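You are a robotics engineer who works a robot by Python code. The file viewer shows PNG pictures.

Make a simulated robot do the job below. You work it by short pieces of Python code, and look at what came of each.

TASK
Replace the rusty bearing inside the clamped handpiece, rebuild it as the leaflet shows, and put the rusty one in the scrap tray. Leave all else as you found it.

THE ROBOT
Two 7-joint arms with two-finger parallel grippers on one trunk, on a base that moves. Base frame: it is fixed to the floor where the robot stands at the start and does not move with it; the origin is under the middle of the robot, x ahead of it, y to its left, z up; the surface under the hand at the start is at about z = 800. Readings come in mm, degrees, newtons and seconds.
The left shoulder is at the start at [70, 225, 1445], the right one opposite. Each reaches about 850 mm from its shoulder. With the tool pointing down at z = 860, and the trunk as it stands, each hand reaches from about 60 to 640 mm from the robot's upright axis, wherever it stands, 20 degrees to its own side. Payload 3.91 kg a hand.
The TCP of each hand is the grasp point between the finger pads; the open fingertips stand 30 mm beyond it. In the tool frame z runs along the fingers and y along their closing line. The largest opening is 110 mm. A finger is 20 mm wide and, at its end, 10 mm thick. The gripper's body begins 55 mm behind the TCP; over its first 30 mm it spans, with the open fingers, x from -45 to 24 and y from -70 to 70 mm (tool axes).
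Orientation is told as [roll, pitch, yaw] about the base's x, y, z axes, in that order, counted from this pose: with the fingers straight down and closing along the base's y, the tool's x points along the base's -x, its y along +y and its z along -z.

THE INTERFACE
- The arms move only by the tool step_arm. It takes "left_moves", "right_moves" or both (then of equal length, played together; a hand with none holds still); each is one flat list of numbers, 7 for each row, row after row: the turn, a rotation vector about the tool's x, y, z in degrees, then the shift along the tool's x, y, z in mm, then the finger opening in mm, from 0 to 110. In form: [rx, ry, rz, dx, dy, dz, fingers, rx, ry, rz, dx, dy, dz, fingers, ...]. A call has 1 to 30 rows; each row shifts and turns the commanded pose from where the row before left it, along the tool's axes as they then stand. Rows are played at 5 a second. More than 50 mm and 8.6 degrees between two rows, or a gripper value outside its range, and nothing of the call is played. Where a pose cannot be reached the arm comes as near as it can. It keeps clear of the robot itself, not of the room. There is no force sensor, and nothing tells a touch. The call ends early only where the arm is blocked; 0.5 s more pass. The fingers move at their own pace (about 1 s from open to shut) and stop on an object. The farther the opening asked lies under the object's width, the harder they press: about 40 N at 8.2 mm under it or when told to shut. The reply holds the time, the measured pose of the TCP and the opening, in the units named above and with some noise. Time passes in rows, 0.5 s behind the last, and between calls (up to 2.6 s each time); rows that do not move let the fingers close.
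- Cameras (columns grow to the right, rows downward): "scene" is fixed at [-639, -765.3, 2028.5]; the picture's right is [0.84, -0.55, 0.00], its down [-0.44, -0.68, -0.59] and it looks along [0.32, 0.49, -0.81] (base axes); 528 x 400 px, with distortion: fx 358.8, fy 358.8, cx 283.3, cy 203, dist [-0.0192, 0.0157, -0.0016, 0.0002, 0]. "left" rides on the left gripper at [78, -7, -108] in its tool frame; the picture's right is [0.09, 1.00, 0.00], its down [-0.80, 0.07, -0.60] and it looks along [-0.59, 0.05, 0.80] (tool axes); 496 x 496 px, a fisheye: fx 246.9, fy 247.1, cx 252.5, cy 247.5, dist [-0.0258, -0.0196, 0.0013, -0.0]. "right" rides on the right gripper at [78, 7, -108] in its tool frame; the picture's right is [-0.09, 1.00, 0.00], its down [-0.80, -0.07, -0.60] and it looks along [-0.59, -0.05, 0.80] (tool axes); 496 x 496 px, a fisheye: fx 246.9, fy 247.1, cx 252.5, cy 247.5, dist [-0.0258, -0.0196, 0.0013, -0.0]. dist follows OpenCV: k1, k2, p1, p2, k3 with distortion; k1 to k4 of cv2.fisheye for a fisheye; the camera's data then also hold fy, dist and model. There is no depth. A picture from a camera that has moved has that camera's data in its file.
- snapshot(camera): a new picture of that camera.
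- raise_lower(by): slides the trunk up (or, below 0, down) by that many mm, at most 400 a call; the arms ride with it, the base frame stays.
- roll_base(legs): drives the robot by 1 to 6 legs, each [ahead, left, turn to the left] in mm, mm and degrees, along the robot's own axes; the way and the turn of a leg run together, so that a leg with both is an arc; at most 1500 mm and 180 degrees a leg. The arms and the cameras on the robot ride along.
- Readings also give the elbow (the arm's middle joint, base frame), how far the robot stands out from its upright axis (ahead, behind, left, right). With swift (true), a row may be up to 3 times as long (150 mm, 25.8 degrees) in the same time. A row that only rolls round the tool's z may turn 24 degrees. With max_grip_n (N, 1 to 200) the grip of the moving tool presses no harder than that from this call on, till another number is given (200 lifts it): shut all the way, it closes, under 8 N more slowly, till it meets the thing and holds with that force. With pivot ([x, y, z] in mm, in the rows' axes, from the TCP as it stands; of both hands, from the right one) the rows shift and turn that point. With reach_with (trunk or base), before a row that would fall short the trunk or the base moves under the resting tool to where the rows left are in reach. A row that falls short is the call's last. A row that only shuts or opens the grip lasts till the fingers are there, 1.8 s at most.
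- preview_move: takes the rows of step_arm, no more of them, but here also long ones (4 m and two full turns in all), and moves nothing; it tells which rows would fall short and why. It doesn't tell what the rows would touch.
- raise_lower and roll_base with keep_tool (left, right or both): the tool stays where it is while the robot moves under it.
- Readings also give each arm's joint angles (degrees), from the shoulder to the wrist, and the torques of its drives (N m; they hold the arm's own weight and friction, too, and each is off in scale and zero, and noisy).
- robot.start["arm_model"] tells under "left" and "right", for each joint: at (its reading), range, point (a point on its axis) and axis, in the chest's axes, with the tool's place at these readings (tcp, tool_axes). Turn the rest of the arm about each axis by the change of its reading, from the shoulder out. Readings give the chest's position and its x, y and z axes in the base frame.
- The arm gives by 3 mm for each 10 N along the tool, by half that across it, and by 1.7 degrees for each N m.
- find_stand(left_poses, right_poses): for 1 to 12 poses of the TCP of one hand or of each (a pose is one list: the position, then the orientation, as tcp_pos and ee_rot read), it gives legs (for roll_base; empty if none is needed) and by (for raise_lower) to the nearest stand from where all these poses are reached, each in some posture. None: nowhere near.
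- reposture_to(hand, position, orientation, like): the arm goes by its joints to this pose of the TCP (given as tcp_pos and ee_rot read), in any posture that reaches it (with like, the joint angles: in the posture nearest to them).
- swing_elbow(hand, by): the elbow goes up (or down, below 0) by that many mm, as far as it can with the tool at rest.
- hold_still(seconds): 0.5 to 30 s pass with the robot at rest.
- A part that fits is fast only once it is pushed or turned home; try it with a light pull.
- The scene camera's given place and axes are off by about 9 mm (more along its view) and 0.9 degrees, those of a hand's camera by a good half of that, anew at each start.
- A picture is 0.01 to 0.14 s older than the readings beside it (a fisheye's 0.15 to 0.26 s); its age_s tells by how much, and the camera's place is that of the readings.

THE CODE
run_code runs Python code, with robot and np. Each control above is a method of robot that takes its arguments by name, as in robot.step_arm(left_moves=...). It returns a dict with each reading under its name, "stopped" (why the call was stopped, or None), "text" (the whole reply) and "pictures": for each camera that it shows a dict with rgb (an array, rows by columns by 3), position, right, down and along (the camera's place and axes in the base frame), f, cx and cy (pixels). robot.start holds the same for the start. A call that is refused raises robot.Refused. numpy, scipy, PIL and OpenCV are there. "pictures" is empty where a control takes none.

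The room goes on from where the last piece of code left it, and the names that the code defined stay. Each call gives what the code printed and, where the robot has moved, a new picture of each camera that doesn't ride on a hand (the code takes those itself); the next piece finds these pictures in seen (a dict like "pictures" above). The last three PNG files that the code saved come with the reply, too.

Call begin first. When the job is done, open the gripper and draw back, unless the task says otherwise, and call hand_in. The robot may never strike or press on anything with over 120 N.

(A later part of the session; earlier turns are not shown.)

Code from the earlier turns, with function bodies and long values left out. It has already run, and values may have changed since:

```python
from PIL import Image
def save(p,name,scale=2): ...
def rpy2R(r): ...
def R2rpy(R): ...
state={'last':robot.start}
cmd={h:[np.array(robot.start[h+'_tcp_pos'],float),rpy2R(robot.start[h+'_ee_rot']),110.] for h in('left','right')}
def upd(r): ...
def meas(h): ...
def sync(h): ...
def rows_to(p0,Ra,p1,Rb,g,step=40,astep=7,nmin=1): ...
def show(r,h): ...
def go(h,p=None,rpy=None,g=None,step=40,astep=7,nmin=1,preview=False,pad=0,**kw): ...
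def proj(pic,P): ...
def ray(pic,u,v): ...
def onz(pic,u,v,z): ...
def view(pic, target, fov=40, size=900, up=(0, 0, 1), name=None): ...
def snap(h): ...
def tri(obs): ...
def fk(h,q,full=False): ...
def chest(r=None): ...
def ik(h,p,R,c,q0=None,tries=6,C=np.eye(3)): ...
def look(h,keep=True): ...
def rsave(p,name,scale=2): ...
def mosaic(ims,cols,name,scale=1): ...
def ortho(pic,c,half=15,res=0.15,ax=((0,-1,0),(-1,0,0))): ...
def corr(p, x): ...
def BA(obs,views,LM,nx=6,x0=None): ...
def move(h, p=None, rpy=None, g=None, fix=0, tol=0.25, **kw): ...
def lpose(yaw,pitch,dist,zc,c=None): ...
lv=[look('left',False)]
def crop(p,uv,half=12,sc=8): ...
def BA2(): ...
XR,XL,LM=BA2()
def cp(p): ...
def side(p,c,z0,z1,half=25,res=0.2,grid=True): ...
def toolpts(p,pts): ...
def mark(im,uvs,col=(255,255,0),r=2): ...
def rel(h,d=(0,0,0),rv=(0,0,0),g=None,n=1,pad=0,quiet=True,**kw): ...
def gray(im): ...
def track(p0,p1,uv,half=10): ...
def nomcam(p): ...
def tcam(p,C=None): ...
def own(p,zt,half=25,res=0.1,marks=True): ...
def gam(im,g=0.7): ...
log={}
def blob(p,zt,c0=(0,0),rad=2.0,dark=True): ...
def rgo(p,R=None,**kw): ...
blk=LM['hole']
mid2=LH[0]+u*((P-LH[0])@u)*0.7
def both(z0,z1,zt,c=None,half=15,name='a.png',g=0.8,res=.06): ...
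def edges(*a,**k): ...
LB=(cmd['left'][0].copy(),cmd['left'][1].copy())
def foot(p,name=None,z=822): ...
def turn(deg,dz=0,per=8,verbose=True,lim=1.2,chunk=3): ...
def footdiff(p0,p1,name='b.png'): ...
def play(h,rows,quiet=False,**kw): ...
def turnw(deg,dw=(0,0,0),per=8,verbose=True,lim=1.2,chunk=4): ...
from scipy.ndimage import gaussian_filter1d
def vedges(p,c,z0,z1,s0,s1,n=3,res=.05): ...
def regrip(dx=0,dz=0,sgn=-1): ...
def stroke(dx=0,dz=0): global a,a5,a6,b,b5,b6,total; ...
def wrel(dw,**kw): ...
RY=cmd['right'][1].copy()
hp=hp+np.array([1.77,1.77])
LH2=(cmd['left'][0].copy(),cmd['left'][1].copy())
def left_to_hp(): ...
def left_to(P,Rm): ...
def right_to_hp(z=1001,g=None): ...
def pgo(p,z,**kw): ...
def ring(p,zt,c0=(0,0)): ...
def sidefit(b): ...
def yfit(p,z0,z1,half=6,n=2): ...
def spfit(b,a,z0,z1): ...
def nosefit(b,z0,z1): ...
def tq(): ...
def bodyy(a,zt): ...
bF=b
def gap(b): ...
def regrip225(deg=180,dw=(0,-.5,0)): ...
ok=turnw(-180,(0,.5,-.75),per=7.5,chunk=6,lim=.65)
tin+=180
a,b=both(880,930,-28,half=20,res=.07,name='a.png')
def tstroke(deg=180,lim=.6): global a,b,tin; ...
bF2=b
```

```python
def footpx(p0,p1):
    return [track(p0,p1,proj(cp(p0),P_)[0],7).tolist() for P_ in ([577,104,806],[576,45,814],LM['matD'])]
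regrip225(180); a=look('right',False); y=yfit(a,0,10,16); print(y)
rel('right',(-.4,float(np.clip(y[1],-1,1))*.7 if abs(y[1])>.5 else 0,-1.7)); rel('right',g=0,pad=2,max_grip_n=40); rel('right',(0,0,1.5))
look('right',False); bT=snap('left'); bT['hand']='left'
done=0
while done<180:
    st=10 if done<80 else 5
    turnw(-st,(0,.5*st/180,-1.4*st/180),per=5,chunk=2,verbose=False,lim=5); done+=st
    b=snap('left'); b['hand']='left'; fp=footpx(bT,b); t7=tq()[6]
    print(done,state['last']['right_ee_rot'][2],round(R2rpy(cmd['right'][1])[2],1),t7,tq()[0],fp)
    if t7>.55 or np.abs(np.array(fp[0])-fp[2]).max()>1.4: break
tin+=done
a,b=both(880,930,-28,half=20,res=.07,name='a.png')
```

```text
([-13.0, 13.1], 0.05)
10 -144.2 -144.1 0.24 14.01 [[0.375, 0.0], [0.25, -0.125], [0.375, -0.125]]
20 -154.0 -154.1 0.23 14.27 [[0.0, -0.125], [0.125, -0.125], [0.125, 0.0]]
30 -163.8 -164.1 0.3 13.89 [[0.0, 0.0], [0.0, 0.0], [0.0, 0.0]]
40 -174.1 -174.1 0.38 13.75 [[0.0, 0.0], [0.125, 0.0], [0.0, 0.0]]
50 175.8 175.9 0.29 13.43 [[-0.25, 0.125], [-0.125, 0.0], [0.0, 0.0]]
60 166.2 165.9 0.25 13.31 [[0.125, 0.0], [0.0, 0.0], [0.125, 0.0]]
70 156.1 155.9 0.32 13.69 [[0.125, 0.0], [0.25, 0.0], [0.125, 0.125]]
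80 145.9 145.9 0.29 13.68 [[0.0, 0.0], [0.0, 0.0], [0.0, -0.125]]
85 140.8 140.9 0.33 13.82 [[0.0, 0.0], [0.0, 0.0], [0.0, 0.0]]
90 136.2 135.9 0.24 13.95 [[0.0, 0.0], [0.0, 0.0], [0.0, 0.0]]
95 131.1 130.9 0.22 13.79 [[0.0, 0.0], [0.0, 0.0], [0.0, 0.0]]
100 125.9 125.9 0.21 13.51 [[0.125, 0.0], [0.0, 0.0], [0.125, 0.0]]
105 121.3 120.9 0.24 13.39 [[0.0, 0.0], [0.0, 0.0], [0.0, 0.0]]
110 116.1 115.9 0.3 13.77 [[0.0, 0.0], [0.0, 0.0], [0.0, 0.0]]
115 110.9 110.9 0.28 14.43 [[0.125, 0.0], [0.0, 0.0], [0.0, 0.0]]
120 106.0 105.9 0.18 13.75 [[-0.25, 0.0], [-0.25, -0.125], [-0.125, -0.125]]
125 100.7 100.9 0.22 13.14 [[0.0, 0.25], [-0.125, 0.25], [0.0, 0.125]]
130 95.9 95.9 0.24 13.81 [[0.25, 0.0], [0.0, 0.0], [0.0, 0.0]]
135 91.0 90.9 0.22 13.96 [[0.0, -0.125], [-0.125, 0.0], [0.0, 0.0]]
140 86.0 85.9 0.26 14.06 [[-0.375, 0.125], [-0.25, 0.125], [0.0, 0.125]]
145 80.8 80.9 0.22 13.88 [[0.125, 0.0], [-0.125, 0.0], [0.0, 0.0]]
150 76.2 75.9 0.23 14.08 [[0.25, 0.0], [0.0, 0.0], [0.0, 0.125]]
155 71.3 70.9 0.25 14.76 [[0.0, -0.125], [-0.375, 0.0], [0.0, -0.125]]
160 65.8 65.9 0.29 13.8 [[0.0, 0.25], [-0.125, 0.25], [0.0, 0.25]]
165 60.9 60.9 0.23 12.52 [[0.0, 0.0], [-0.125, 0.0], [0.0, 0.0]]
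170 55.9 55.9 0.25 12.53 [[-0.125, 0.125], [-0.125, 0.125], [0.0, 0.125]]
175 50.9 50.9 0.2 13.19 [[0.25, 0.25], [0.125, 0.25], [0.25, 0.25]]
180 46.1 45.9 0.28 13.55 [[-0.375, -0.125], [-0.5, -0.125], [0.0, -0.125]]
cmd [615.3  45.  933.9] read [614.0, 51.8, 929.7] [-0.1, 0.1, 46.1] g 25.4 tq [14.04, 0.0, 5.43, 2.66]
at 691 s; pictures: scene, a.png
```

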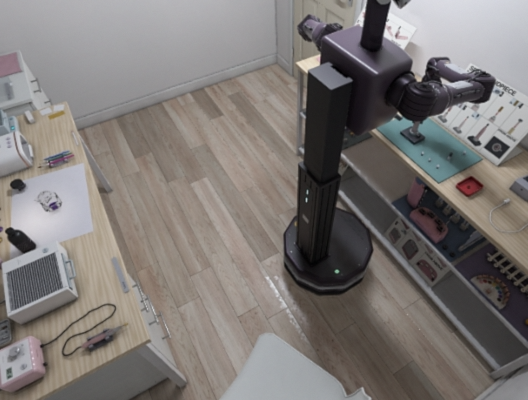

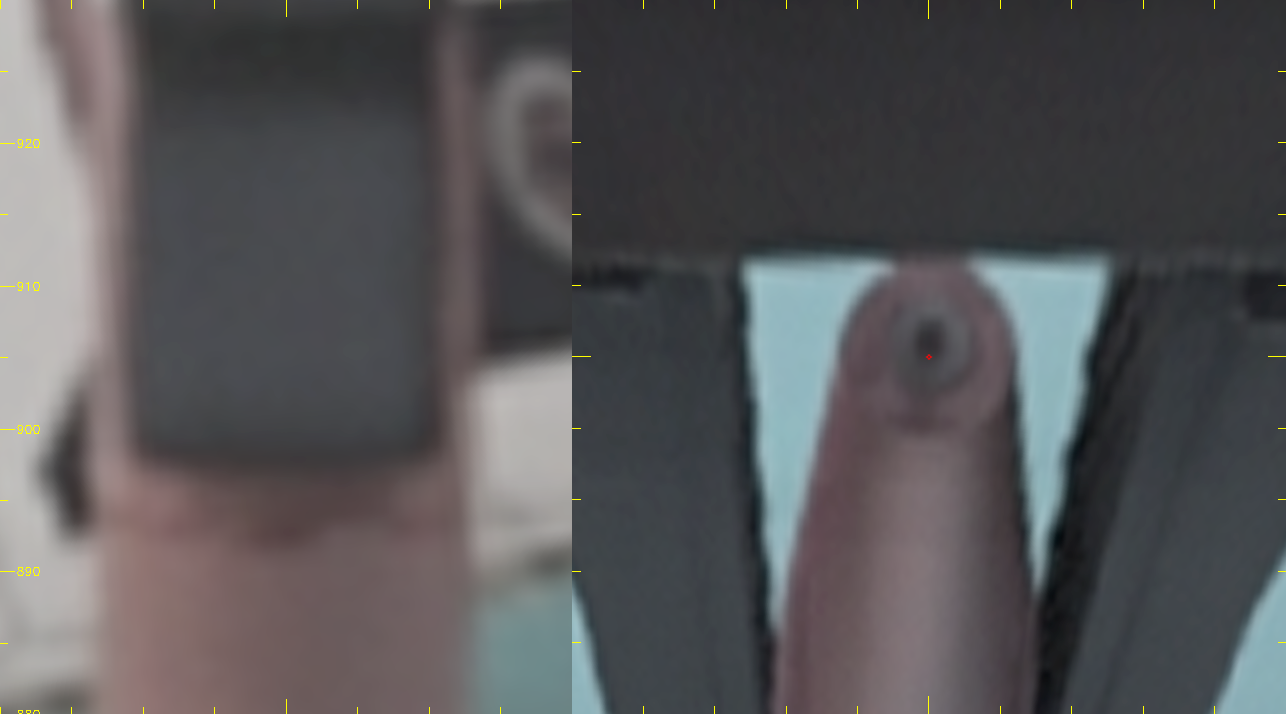

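```python
regrip225(180); a=look('right',False); y=yfit(a,0,10,16); print(y)
rel('right',(0,float(np.clip(y[1],-1,1))*.7 if abs(y[1])>.5 else 0,-1.7)); rel('right',g=0,pad=2,max_grip_n=40); rel('right',(0,0,1.8))
look('right',False); bT=snap('left'); bT['hand']='left'
done=0
while done<180:
    st=5
    turnw(-st,(0,.5*st/180,-1.4*st/180),per=5,chunk=2,verbose=False,lim=5); done+=st
    b=snap('left'); b['hand']='left'; fp=footpx(bT,b); t7=tq()[6]
    print(done,state['last']['right_ee_rot'][2],round(R2rpy(cmd['right'][1])[2],1),t7,tq()[0],fp)
    if t7>.55 or np.abs(np.array(fp[0])-fp[2]).max()>1.4: break
tin+=done
a,b=both(880,930,-28,half=20,res=.07,name='a.png')
```

```text
([-12.2, 13.05], 0.43)
5 -138.9 -139.1 0.23 12.66 [[0.125, 0.0], [0.0, 0.0], [0.0, 0.0]]
10 -143.7 -144.1 0.32 11.54 [[0.0, 0.0], [0.25, -0.125], [0.0, -0.125]]
15 -149.0 -149.1 0.31 12.03 [[0.0, 0.0], [0.25, 0.0], [0.125, 0.0]]
20 -153.9 -154.1 0.29 13.05 [[0.125, 0.0], [0.125, 0.0], [0.0, 0.0]]
25 -159.0 -159.1 0.26 12.32 [[0.125, 0.0], [0.375, -0.125], [0.125, -0.125]]
30 -164.1 -164.1 0.22 13.69 [[0.125, -0.125], [0.375, -0.125], [0.125, -0.125]]
35 -169.0 -169.1 0.24 13.85 [[0.125, -0.125], [0.25, -0.125], [0.0, -0.125]]
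40 -174.1 -174.1 0.27 13.38 [[0.125, 0.0], [0.375, -0.125], [0.125, -0.125]]
45 -179.1 -179.1 0.25 13.53 [[0.25, -0.125], [0.125, 0.0], [0.0, -0.125]]
50 176.3 175.9 0.31 12.61 [[0.25, -0.125], [0.0, 0.0], [0.0, -0.125]]
55 171.0 170.9 0.25 13.13 [[0.125, 0.0], [0.125, 0.0], [0.125, 0.0]]
60 166.1 165.9 0.3 13.21 [[0.125, 0.0], [0.375, -0.125], [0.125, 0.0]]
65 161.0 160.9 0.27 12.73 [[0.125, 0.0], [0.25, -0.125], [0.0, -0.125]]
70 156.0 155.9 0.29 13.26 [[0.25, -0.125], [0.125, 0.0], [0.0, 0.0]]
75 150.9 150.9 0.28 13.34 [[0.125, 0.0], [0.25, -0.125], [0.0, 0.0]]
80 146.2 145.9 0.28 13.36 [[0.125, -0.125], [0.125, 0.0], [0.0, 0.0]]
85 140.7 140.9 0.22 13.35 [[0.125, -0.125], [0.125, 0.0], [0.0, 0.0]]
90 135.9 135.9 0.22 13.28 [[0.125, 0.0], [0.25, -0.125], [0.0, -0.125]]
95 131.2 130.9 0.26 13.11 [[0.25, 0.125], [0.125, 0.125], [0.0, 0.0]]
100 126.3 125.9 0.31 13.04 [[0.125, -0.125], [0.125, -0.125], [0.0, -0.125]]
105 121.2 120.9 0.27 13.56 [[0.25, 0.0], [0.125, 0.0], [0.0, 0.0]]
110 116.0 115.9 0.28 13.63 [[0.125, 0.0], [0.25, -0.125], [0.125, 0.0]]
115 111.2 110.9 0.23 12.97 [[0.25, 0.0], [0.125, 0.0], [0.0, 0.0]]
120 106.5 105.9 0.34 13.33 [[0.125, 0.0], [0.25, -0.125], [0.0, -0.125]]
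125 101.4 100.9 0.44 13.09 [[0.125, 0.0], [0.25, -0.125], [0.0, 0.0]]
130 96.6 95.9 0.45 12.89 [[-0.125, 0.0], [-0.125, 0.0], [0.0, 0.0]]
135 91.4 90.9 0.5 13.39 [[0.125, -0.125], [0.25, -0.125], [0.125, 0.0]]
140 86.9 85.9 0.57 12.99 [[0.125, -0.125], [0.25, -0.125], [0.0, -0.125]]
cmd [615.3  44.9 934.2] read [613.2, 52.9, 931.7] [0.0, 0.0, 86.7] g 25.2 tq [13.58, 0.05, 5.25, 1.72]
at 715 s; pictures: scene, a.png
```

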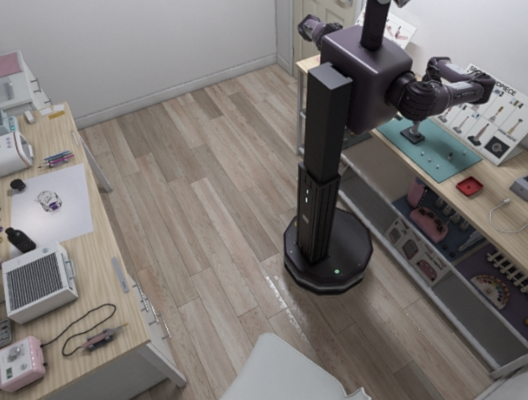

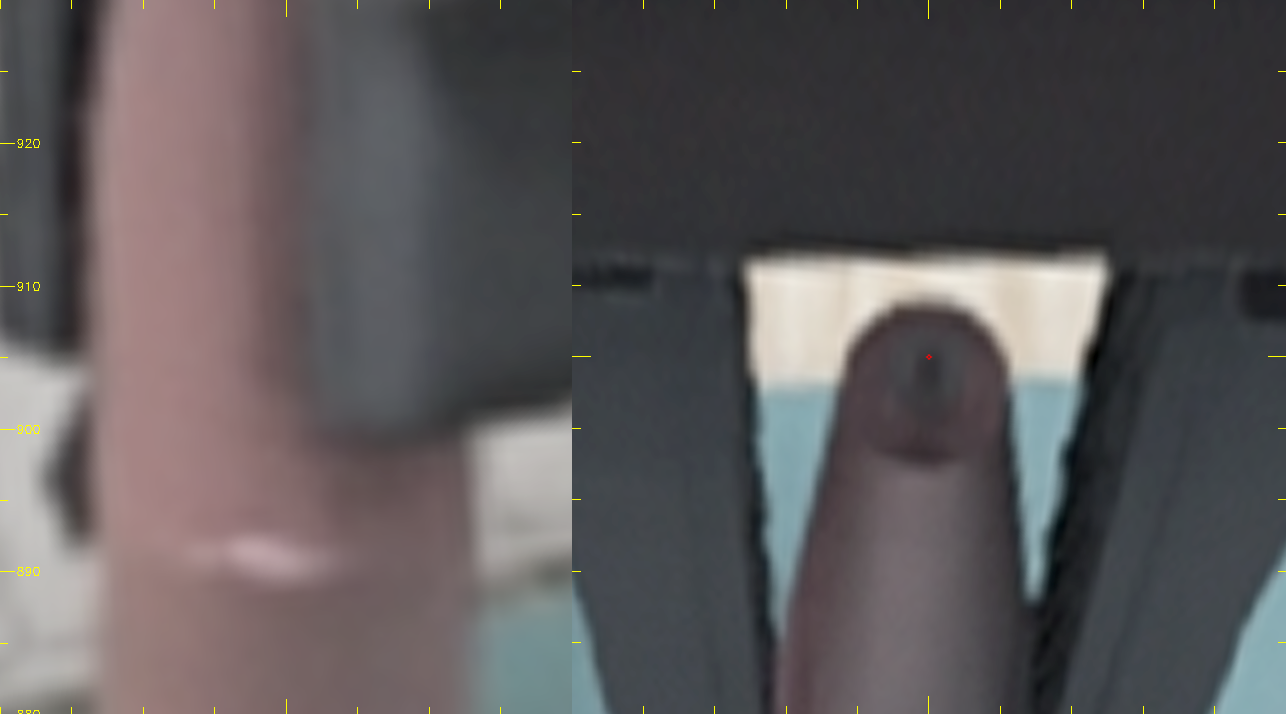

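```python
for i in range(5):
    turnw(-2.5,(0,0,0),per=2.5,chunk=1,verbose=False,lim=5); tin+=2.5
    ts=[upd(robot.hold_still(seconds=.5))['right_joint torques'][6] for _ in range(2)]
    b=snap('left'); b['hand']='left'; fp=footpx(bT,b)
    print(tin,state['last']['right_ee_rot'][2],round(R2rpy(cmd['right'][1])[2],1),ts,fp)
    if np.mean(ts)>.72 or np.abs(np.array(fp[0])-fp[2]).max()>1.0: break
```

```text
1077.5 84.1 83.4 [0.5, 0.56] [[0.0, 0.0], [0.25, -0.125], [0.0, 0.0]]
1080.0 82.3 80.9 [0.78, 0.73] [[0.125, 0.0], [0.25, -0.125], [0.0, -0.125]]
at 718 s; pictures: scene
```

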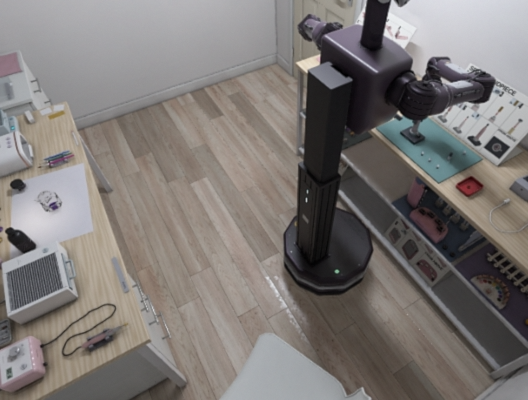

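```python
turnw(-.6,(0,0,0),per=2.5,chunk=1,verbose=False,lim=5)
ts=[upd(robot.hold_still(seconds=.5))['right_joint torques'][6] for _ in range(2)]; b=snap('left'); b['hand']='left'
print(state['last']['right_ee_rot'][2],round(R2rpy(cmd['right'][1])[2],1),ts,footpx(bT,b))
turnw(.9,(0,0,1.5),per=2.5,chunk=1,verbose=True,lim=5)
rel('right',g=44,pad=3); rel('right',(0,0,-75),n=8)
p=cmd['right'][0]; go('right',[p[0],p[1],1010],RY)
a,b=both(875,970,46,half=20,res=.1,name='b.png'); log['nose_done']=(cmd['right'][0].copy(),a,b); print(blob(a,46,(0,0)))
mosaic([gam(side(lv[2],LM['bit'],875,970,20,.1)[0]),gam(side(log['bit_out'][2],LM['bit'],875,970,20,.1)[0]),gam(side(b,hp,875,970,20,.1)[0])],3,'a.png')
```

```text
81.6 80.3 [0.93, 0.85] [[0.25, 0.0], [0.25, -0.125], [0.0, 0.0]]
[0.0, 0.1, 81.5] [613.3, 52.8, 931.7] [13.6, 0.59, 5.32, 1.24, -0.31, 0.09, 0.55] 77.2 25.1
right t 725.5 pos [612.7, 51.5, 1005.4] rot [0.0, 0.2, 46.1] grip 44.2 stopped None
cmd [ 615.3   44.9 1010. ] read [612.7, 51.7, 1005.5] [0.0, 0.1, 46.2] g 44.2 tq [15.77, 0.85, 6.28, 0.36]
[-0.42  0.2 ]
at 726 s; pictures: scene, b.png, a.png
```

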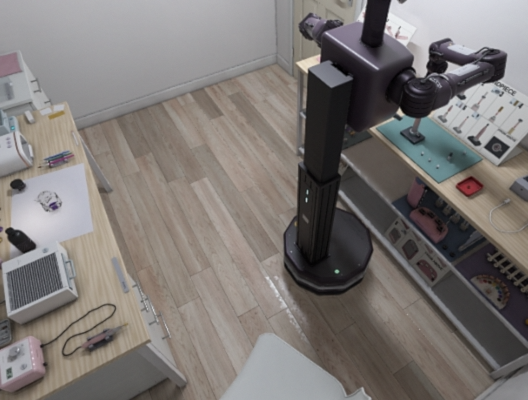

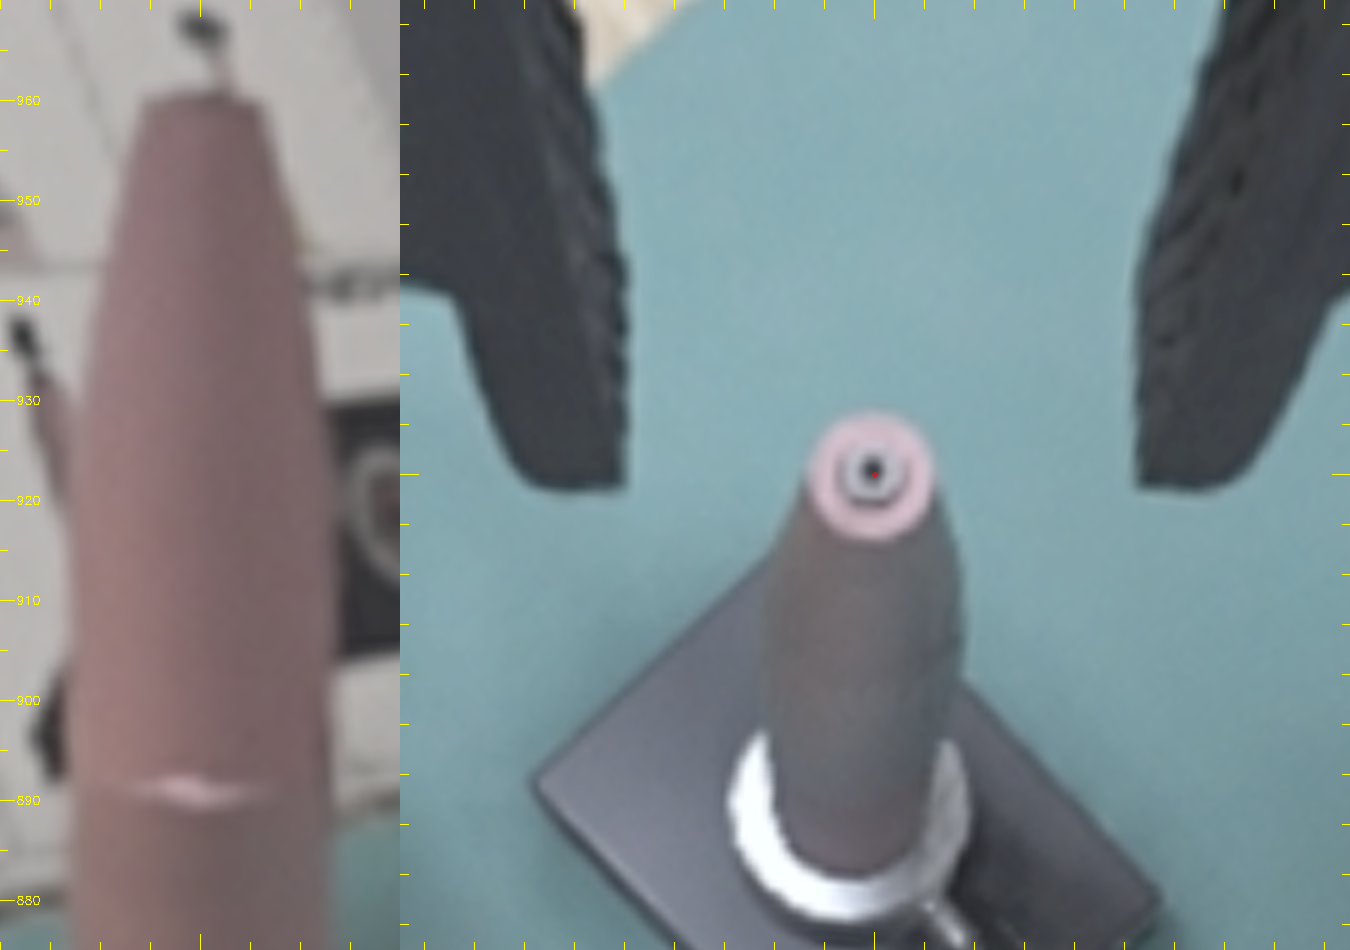

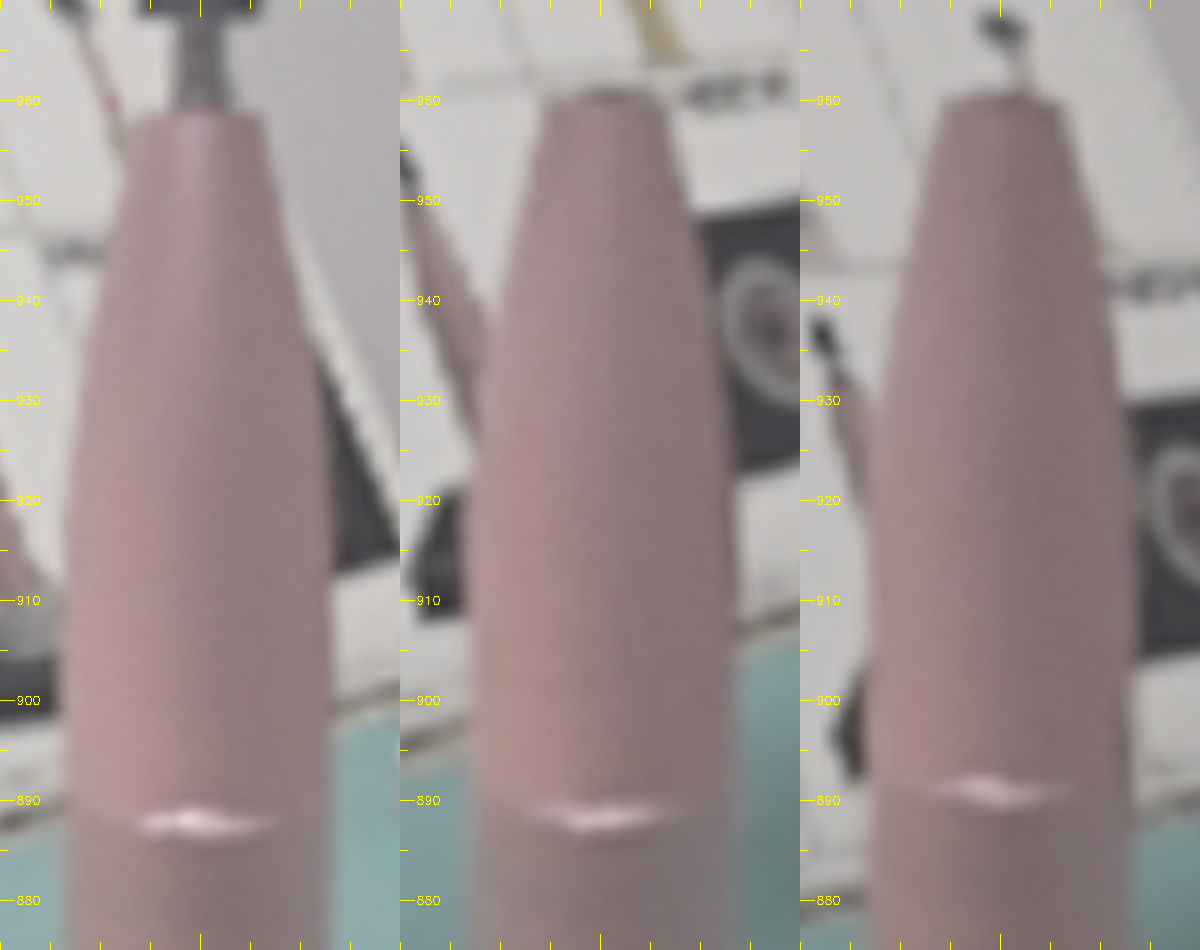

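```python
p=cmd['right'][0]; go('right',[p[0],p[1],1030],RY,quiet=True,g=26)
OFFP=np.array([1.5,-5.3,3.5])
pgo(blk,1025,step=30); pgo(blk,900,step=25)
go('left',mid2,LB[1],step=30,quiet=True); go('left',LB[0]+[-15,15,30],LB[1],step=30,quiet=True); go('left',LB[0],LB[1],step=20)
a,b=both(820,880,47,blk,res=.08); print(edges(b,blk,872,880,14,n=2),edges(b,blk,848,854,10,n=2),vedges(b,blk,862,878,-6,6,1),yfit(a,50,56,10))
```

```text
right t 729.0 pos [637.0, -156.8, 1024.9] rot [0.1, 0.2, 45.8] grip 26.4 stopped None
right t 730.5 pos [637.2, -157.8, 899.2] rot [0.1, 0.2, 45.8] grip 26.4 stopped None
left t 735.5 pos [562.9, -76.3, 921.4] rot [0.1, -48.1, -45.0] grip 110.1 stopped None
cmd [ 639.6 -164.6  903.5] read [638.3, -160.8, 899.9] [0.1, 0.1, 45.8] g 26.4 tq [15.18, 0.84, 5.48, 1.23]
[(-9.65, -78), (13.45, 79)] [(-5.9, -54), (6.8, 66)] [(865.2, 88)] ([-6.6, 5.95], -0.32)
at 736 s; pictures: scene, a.png
```

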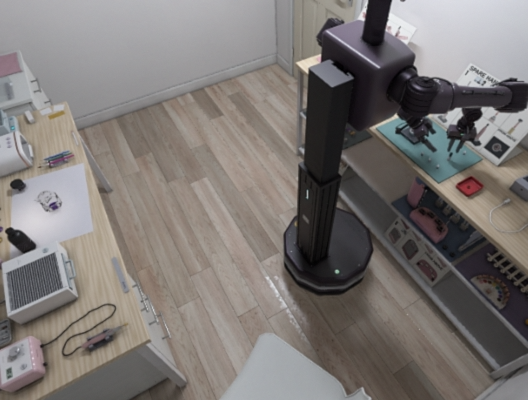

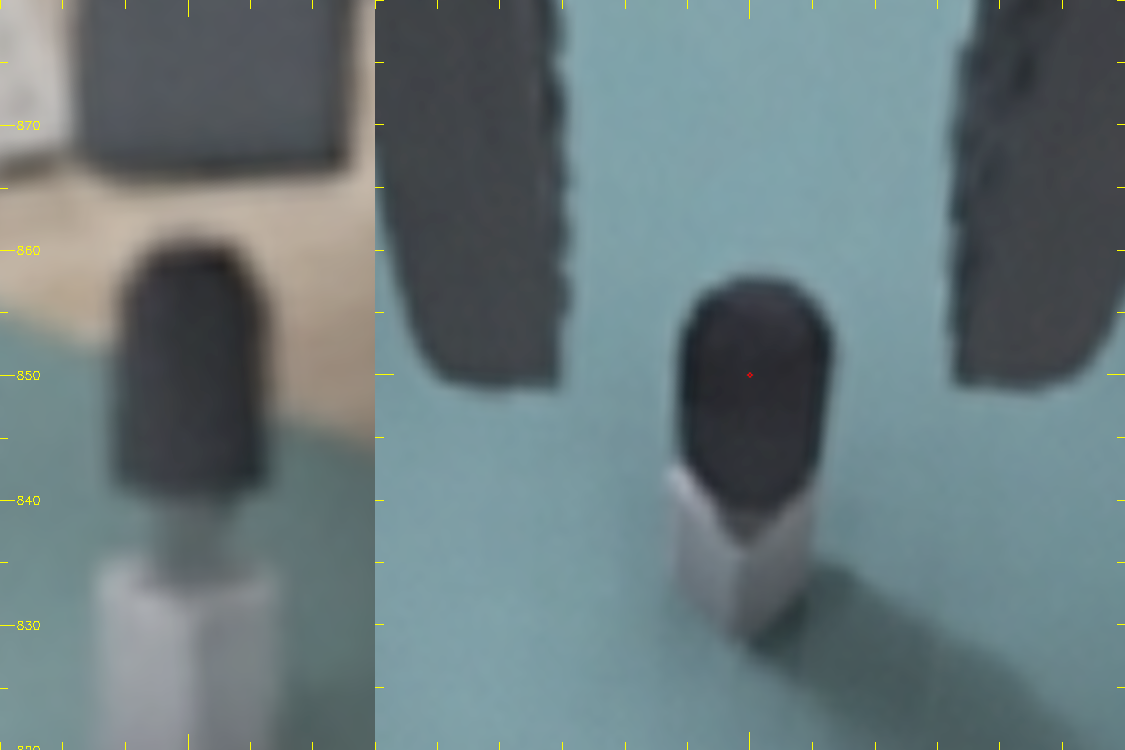

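```python
rel('right',(-1.0,-.25,8),n=3); rel('right',(0,0,18),n=6)
a,b=both(820,880,25,blk,res=.08); y=yfit(a,20,28,10); print(edges(b,blk,852,860,14,n=2),y,yfit(log['bit_grip'][2],20,28,10))
```

```text
cmd [ 640.5 -164.   877.5] read [639.0, -156.6, 873.5] [0.1, 0.1, 45.8] g 26.4 tq [15.17, 1.38, 5.48, 1.24]
[(-11.6, -56), (11.1, 64)] ([-7.55, 5.1], -1.23) ([-5.95, 6.45], 0.25)
at 740 s; pictures: scene, a.png
```

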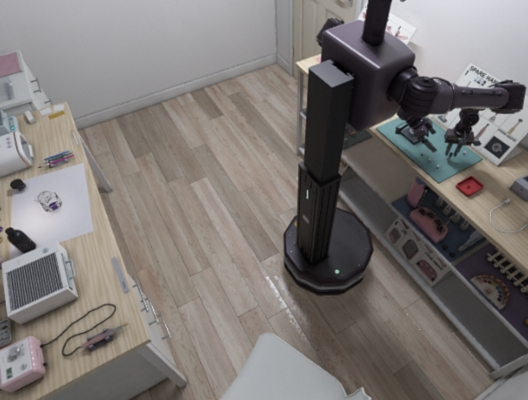

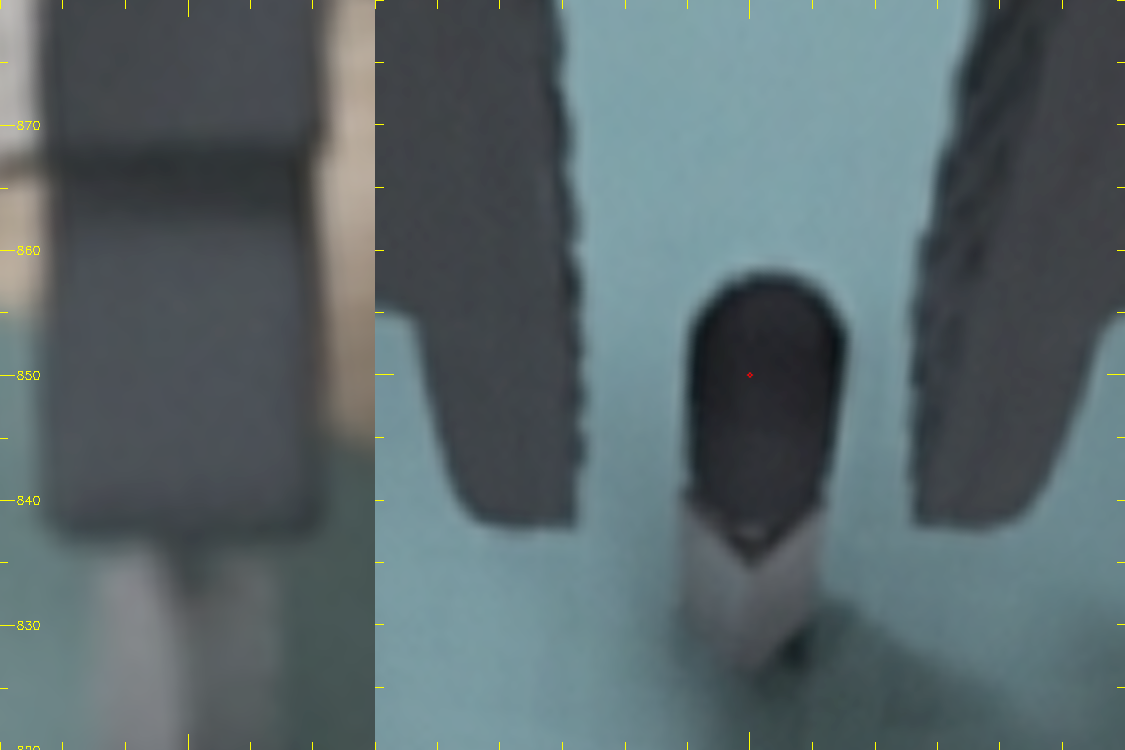

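```python
for i in range(3):
    f=edges(b,blk,852,860,14,n=2); ex=0.45-((f[0][0]+f[1][0])/2-.4); ey=yfit(a,20,28,10)[1]-.2
    print(round(ex,2),round(ey,2))
    if abs(ey)<.35 and abs(ex)<.7: break
    rel('right',(ex*.7,ey*.7,0),n=2); a,b=both(820,880,25,blk,res=.08)
```

```text
1.1 -1.43
cmd [ 640.7 -165.3  877.5] read [638.3, -158.9, 874.8] [0.1, 0.1, 45.8] g 26.4 tq [14.03, 0.19, 4.83, 0.99]
0.18 -1.25
cmd [ 641.2 -166.   877.5] read [640.1, -159.9, 873.6] [0.1, 0.1, 45.8] g 26.4 tq [14.68, 0.59, 4.73, 1.27]
-0.4 0.28
at 742 s; pictures: scene, a.png
```

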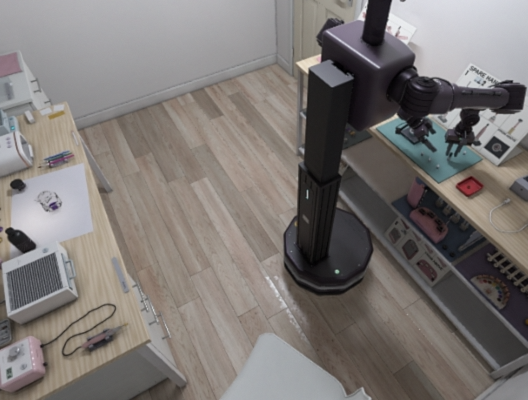

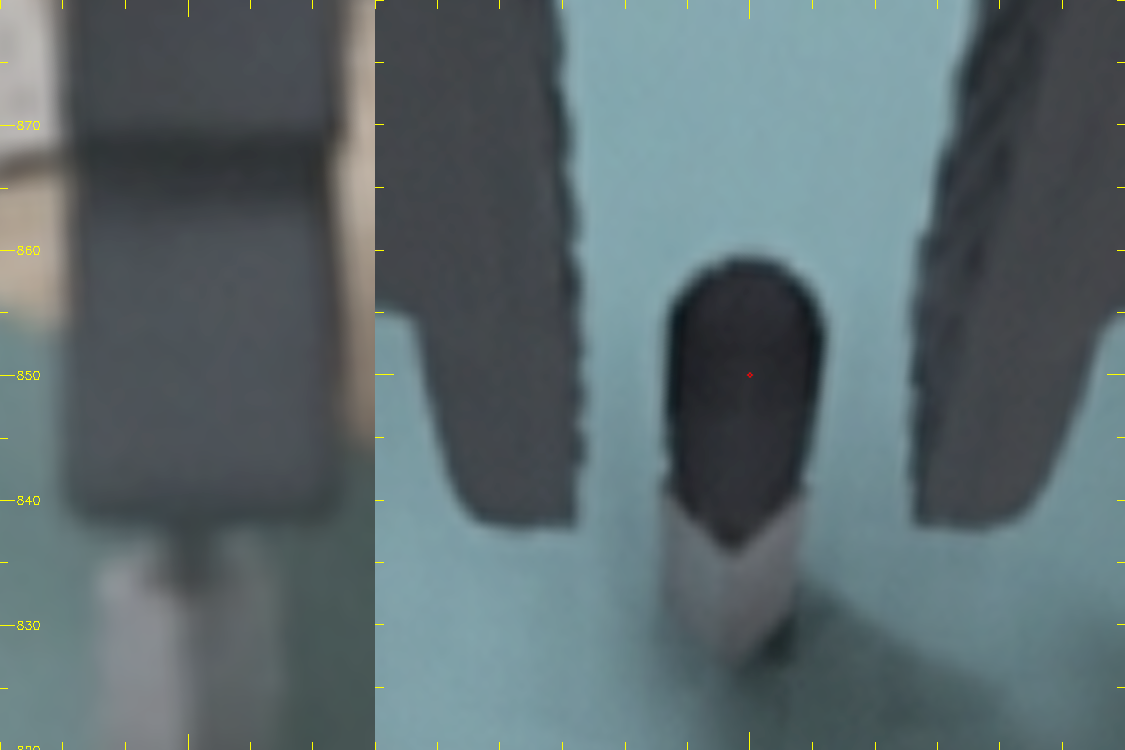

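```python
rel('right',g=0,pad=2,max_grip_n=35)
rel('right',(0,0,-18),n=7); rel('right',(0,0,-20),n=3)
a,b=both(845,895,53.5,blk,res=.07,name='b.png'); print(yfit(a,48,53,4),edges(b,blk,862,870,5,n=2),edges(b,blk,885,893,14,n=2))
go('left',LB[0]+[-15,15,30],LB[1],step=30,quiet=True); go('left',mid2,LB[1],step=30,quiet=True); go('left',LH2[0]+[0,0,8],LH2[1],step=30)
p=cmd['right'][0]; go('right',[p[0],p[1],1050],RY,step=30,quiet=True); go('right',[615.5,45,1050],RY,step=25,quiet=True); go('right',[615.5,45,1028],RY,step=8)
a,b=both(950,1000,64,half=15,res=.06,name='a.png')
```

```text
cmd [ 641.2 -166.   915.5] read [639.9, -159.8, 911.0] [-0.2, 0.1, 45.7] g 11.6 tq [15.06, -0.12, 5.18, 0.91]
([-3.5, -0.8], -2.15) [(-0.6, -62), (1.55, 59)] [(-10.35, -69), (12.0, 47)]
left t 752.3 pos [539.1, 132.4, 971.8] rot [-0.7, -57.8, -44.5] grip 110.1 stopped None
right t 758.3 pos [613.4, 51.6, 1024.4] rot [-0.1, -0.1, 46.2] grip 11.6 stopped None
cmd [ 615.5   45.  1028. ] read [613.4, 51.5, 1024.2] [-0.1, -0.1, 46.2] g 11.6 tq [14.62, 0.42, 5.93, -0.3]
at 759 s; pictures: scene, b.png, a.png
```

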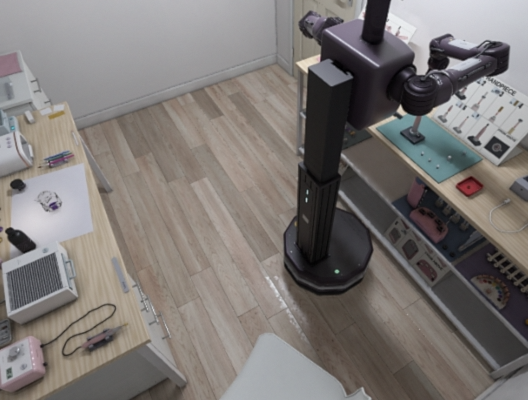

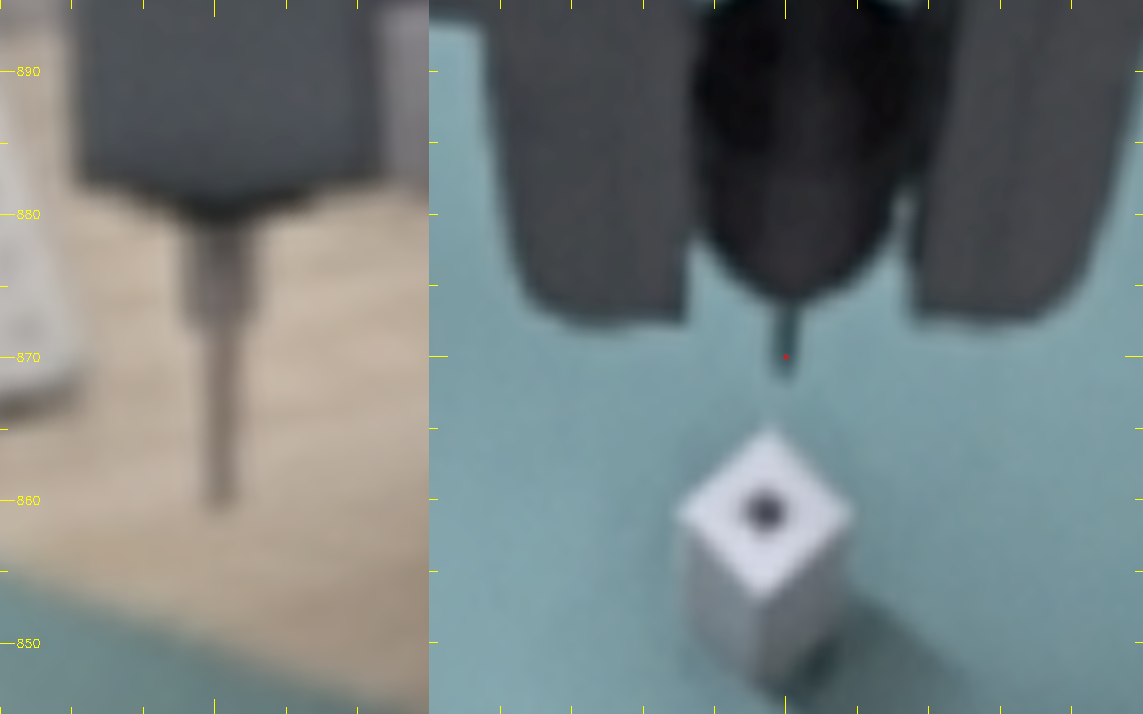

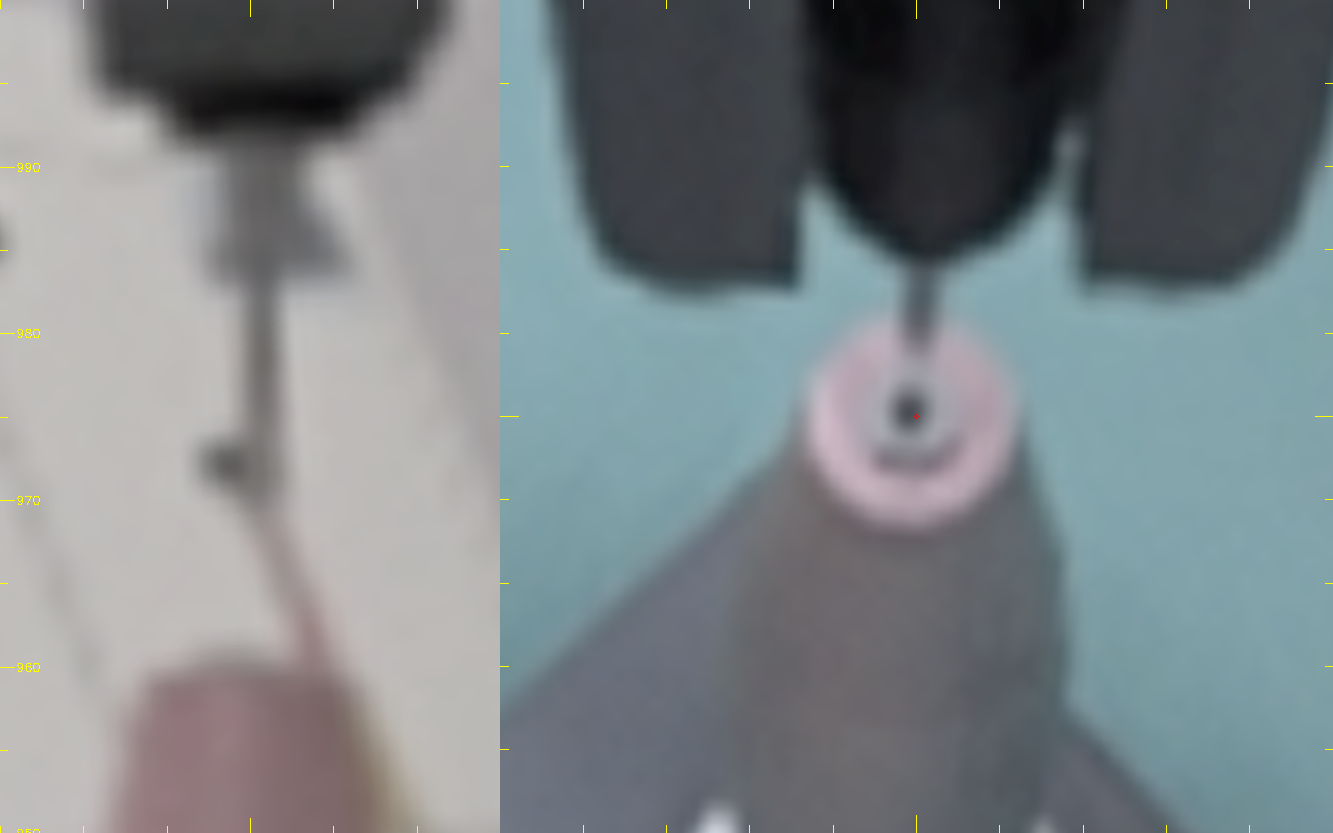

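```python
go('left',cmd['left'][0]+[24,24,-4],cmd['left'][1],step=15)
a,b=both(945,995,64,half=15,res=.06,name='a.png')
def bitfit(a,b,z0,z1,zt):
    s=edges(b,hp,z0,z1,4,n=2); n1=edges(b,hp,952,958,12,n=2); n2=edges(b,hp,940,948,15,n=2)
    cs=(s[0][0]+s[1][0])/2; c1=(n1[0][0]+n1[1][0])/2; c2=(n2[0][0]+n2[1][0])/2
    print('shank',s,round(cs,2),'nose',round(c1,2),round(c2,2),'dx',round((c1+c2)/2-cs,2),'hole',blob(a,zt,(0,0),1.8))
bitfit(a,b,972,981,64); print(vedges(b,hp,963,975,-.5,1.5,1),vedges(b,hp,956,963,-1,1,1))
print('shank y',yfit(a,49,53,2.5))
```

```text
left t 760.6 pos [561.9, 155.5, 970.0] rot [-0.7, -57.7, -44.4] grip 110.1 stopped None
cmd [ 615.5   45.  1028. ] read [613.3, 51.6, 1024.2] [-0.1, -0.2, 46.1] g 11.6 tq [15.48, 1.07, 6.14, -0.03]
shank [(0.1, -43), (2.6, 45)] 1.35 nose 0.4 0.28 dx -1.01 hole [-0.21  0.4 ]
[(971.3, 21)] [(960.75, -45)]
shank y ([1.2], 1.2)
at 761 s; pictures: scene, a.png
```

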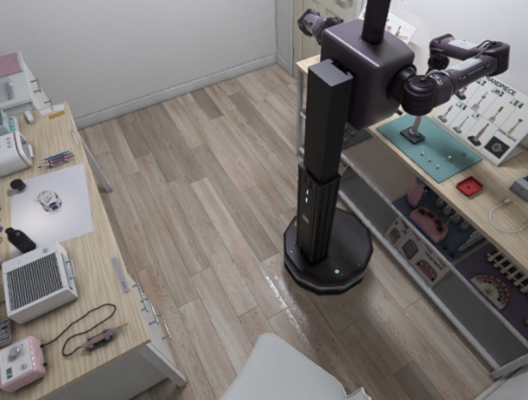

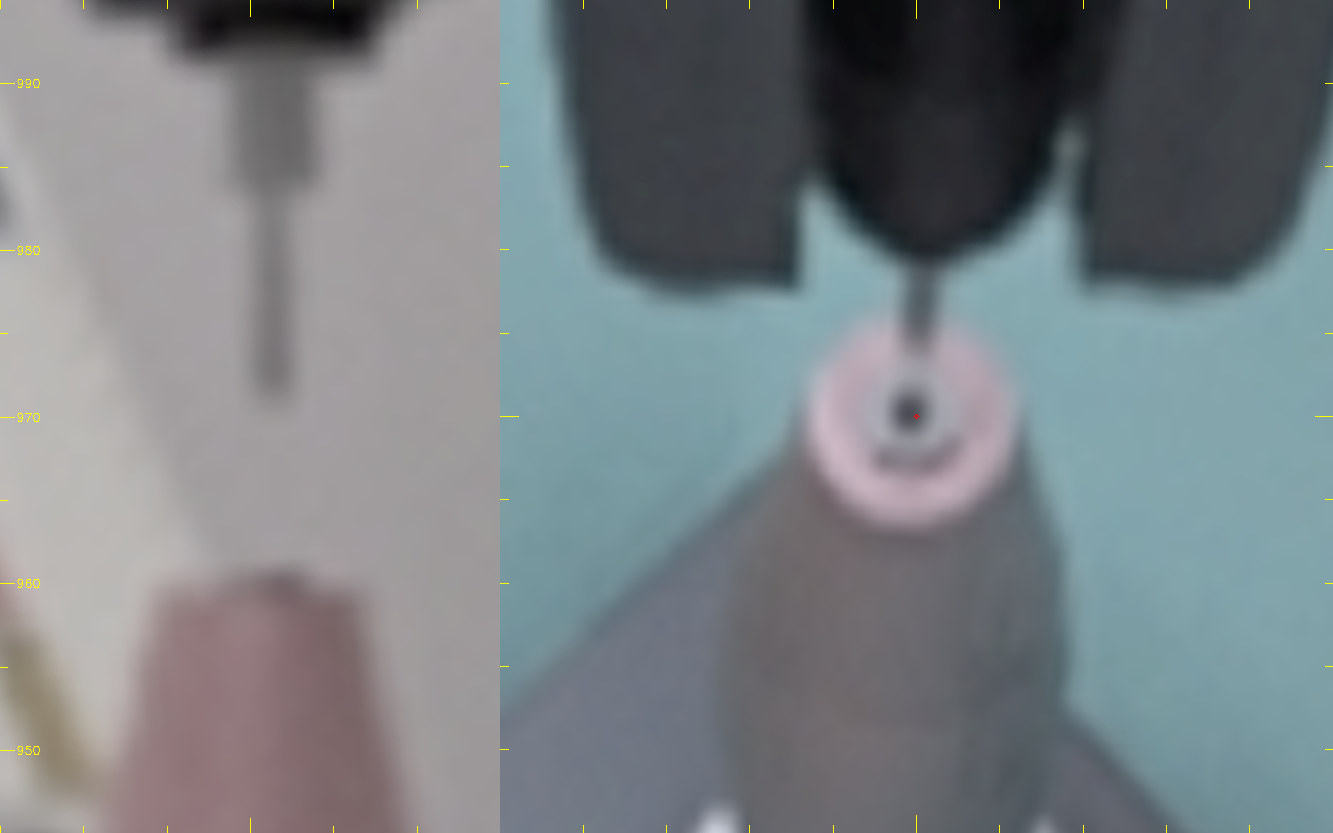

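```python
rel('right',(-.75,.25,8),n=5)
def bitlook(name='a.png'):
    a=look('right',False); b=snap('left'); b['hand']='left'
    tip=vedges(b,hp,970,994,-3.5,-2.6,1)[0][0]  # lower edge of the head
    zt=32.5+(tip-960.6)
    im,_=side(b,hp,950,985,10,.05); o=own(a,zt,17.5,.05)[:,150:550]
    n=min(len(im),len(o)); Image.fromarray(gam(np.hstack([im[:n],o[:n]]),.85)).save(name)
    s=edges(b,hp,max(tip-19,961.5),max(tip-10,964),4,n=2); hd=edges(b,hp,tip-6,tip-2,5,n=2); n1=edges(b,hp,952,958,12,n=2)
    cs=(s[0][0]+s[-1][0])/2; ch=(hd[0][0]+hd[-1][0])/2; c1=(n1[0][0]+n1[1][0])/2
    # nose top circle in the hand camera
    im=ortho(tcam(a),[0,0,zt+.7],9,.05,ax=((0,-1,0),(1,0,0))).astype(float); c=(im.shape[0]-1)/2
    pr_=im[int(c-10):int(c+30)].mean(0); red=gaussian_filter1d(pr_[:,0]-pr_[:,1],4); ss=-(np.arange(len(red))-c)*.05; d=np.gradient(red)
    L=np.where(ss>4.5)[0]; R_=np.where(ss<-4.5)[0]; yy=(ss[L[d[L].argmax()]]+ss[R_[d[R_].argmin()]])/2
    print('cmd',cmd['right'][0].round(1),'head',tip,'gap',round(tip-20.2-960.7,1),'shank',round(cs,2),'collar',round(ch,2),'nose',round(c1,2),'ny',round(yy,2),'tq',tq()[:4])
    return a,b,tip,cs,c1,yy
a,b,*_=bitlook()
```

```text
cmd [ 615.8   45.7 1020. ] head 984.0 gap 3.1 shank 0.5 collar 0.6 nose 0.3 ny 0.0 tq [15.44, 1.05, 6.31, 0.05]
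at 763 s; pictures: scene, a.png
```

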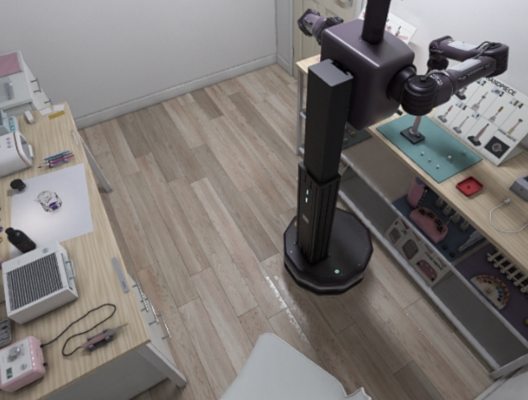

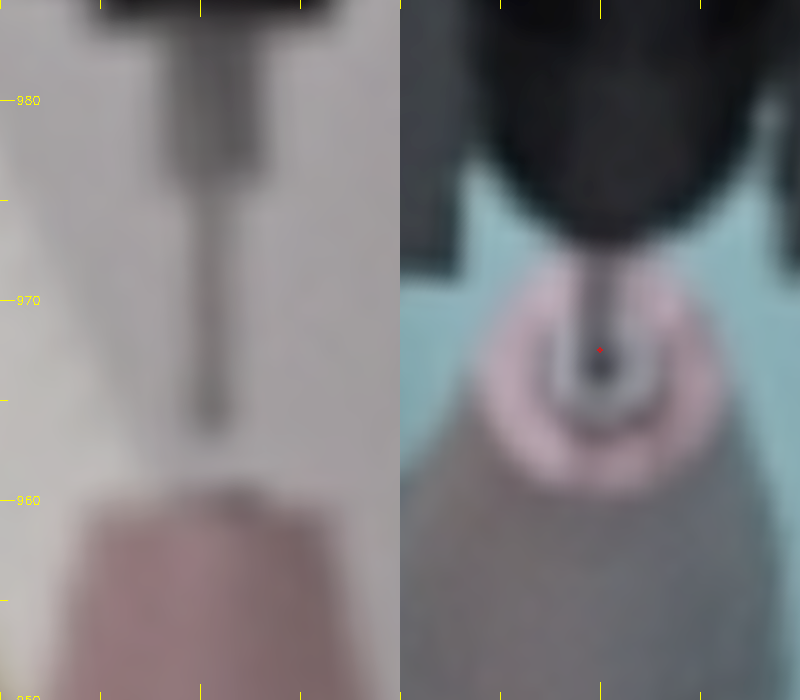

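```python
a,b,tip,cs,c1,yy=(a,b,984.0,.5,.3,0.)
for i in range(4):
    ex=c1+.1-cs; ey=yy-.1
    d=(float(np.clip(ex*.6,-.4,.4)) if abs(ex)>.25 else 0,float(np.clip(ey*.6,-.4,.4)) if abs(ey)>.25 else 0,1.3)
    rel('right',d,n=2); t0=tip; a,b,tip,cs,c1,yy=bitlook()
    if tq()[0]<13.4: break
```

```text
cmd [ 615.8   45.7 1018.7] head 982.05 gap 1.1 shank 0.47 collar 0.45 nose 0.32 ny -0.08 tq [15.4, 1.41, 6.53, 0.56]
cmd [ 615.8   45.7 1017.4] head 980.95 gap 0.0 shank 1.27 collar 1.25 nose 0.3 ny -0.35 tq [14.71, 1.01, 5.99, 0.42]
cmd [ 616.3   45.8 1016.1] head 979.95 gap -1.0 shank 0.62 collar 0.63 nose 0.35 ny 0.08 tq [14.07, 0.45, 6.28, 1.37]
cmd [ 616.3   45.8 1014.8] head 977.95 gap -3.0 shank 0.57 collar 0.65 nose 0.25 ny 0.02 tq [13.46, 0.49, 5.62, 1.16]
at 768 s; pictures: scene, a.png
```

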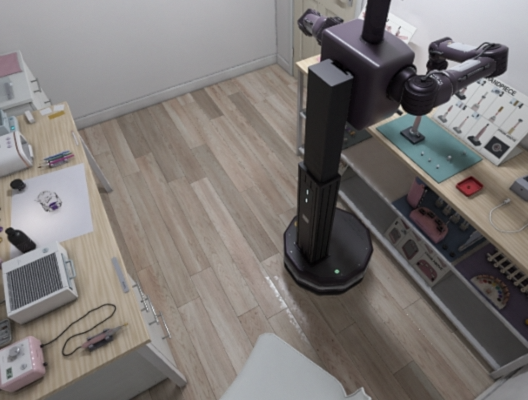

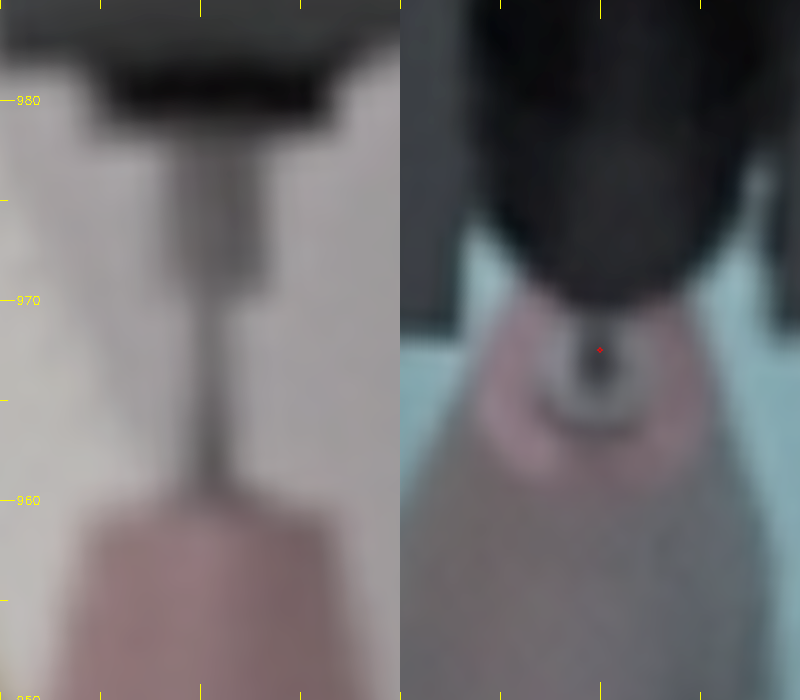

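```python
def headz(b): return vedges(b,hp,964,985,-4.6,-3.2,1)[0][0], vedges(b,hp,955,963,-5,-3.5,1)[0][0]
print('orig',vedges(log['bit_grip'][3],LM['bit'],964,972,-5,-3.5,1),vedges(log['bit_grip'][3],LM['bit'],955,963,-5,-3.5,1))
for i in range(6):
    rel('right',(0,0,2 if i<4 else 1.2),n=3); a=look('right',False); b=snap('left'); b['hand']='left'
    print(cmd['right'][0][2].round(1),state['last']['right_tcp_pos'],headz(b),tq()[:4],a['g'])
    if tq()[0]<9: break
a,b=both(950,995,25,half=15,res=.06,name='a.png')
```

```text
orig [(969.0, 136)] [(960.9, -57)]
1012.8 [613.6, 52.3, 1009.0] (976.3, 959.6) [13.51, 0.56, 6.32, 0.95] 11.6
1010.8 [613.4, 52.4, 1007.2] (975.4, 959.65) [13.02, 0.42, 5.21, 1.48] 11.6
1008.8 [613.9, 52.5, 1006.7] (973.5, 959.7) [12.29, -0.29, 4.71, 1.46] 11.6
1006.8 [613.5, 52.0, 1004.7] (973.5, 959.7) [11.43, 0.48, 4.87, 1.25] 11.6
1005.6 [612.3, 52.2, 1003.0] (970.65, 959.7) [12.22, 0.83, 5.39, 1.41] 11.6
1004.4 [613.7, 51.6, 1001.8] (969.5, 959.65) [12.69, -0.11, 5.96, 1.0] 11.6
cmd [ 616.3   45.8 1004.4] read [613.7, 51.6, 1001.7] [-0.4, -0.2, 46.1] g 11.6 tq [12.64, -0.19, 5.72, 0.74]
at 777 s; pictures: scene, a.png
```

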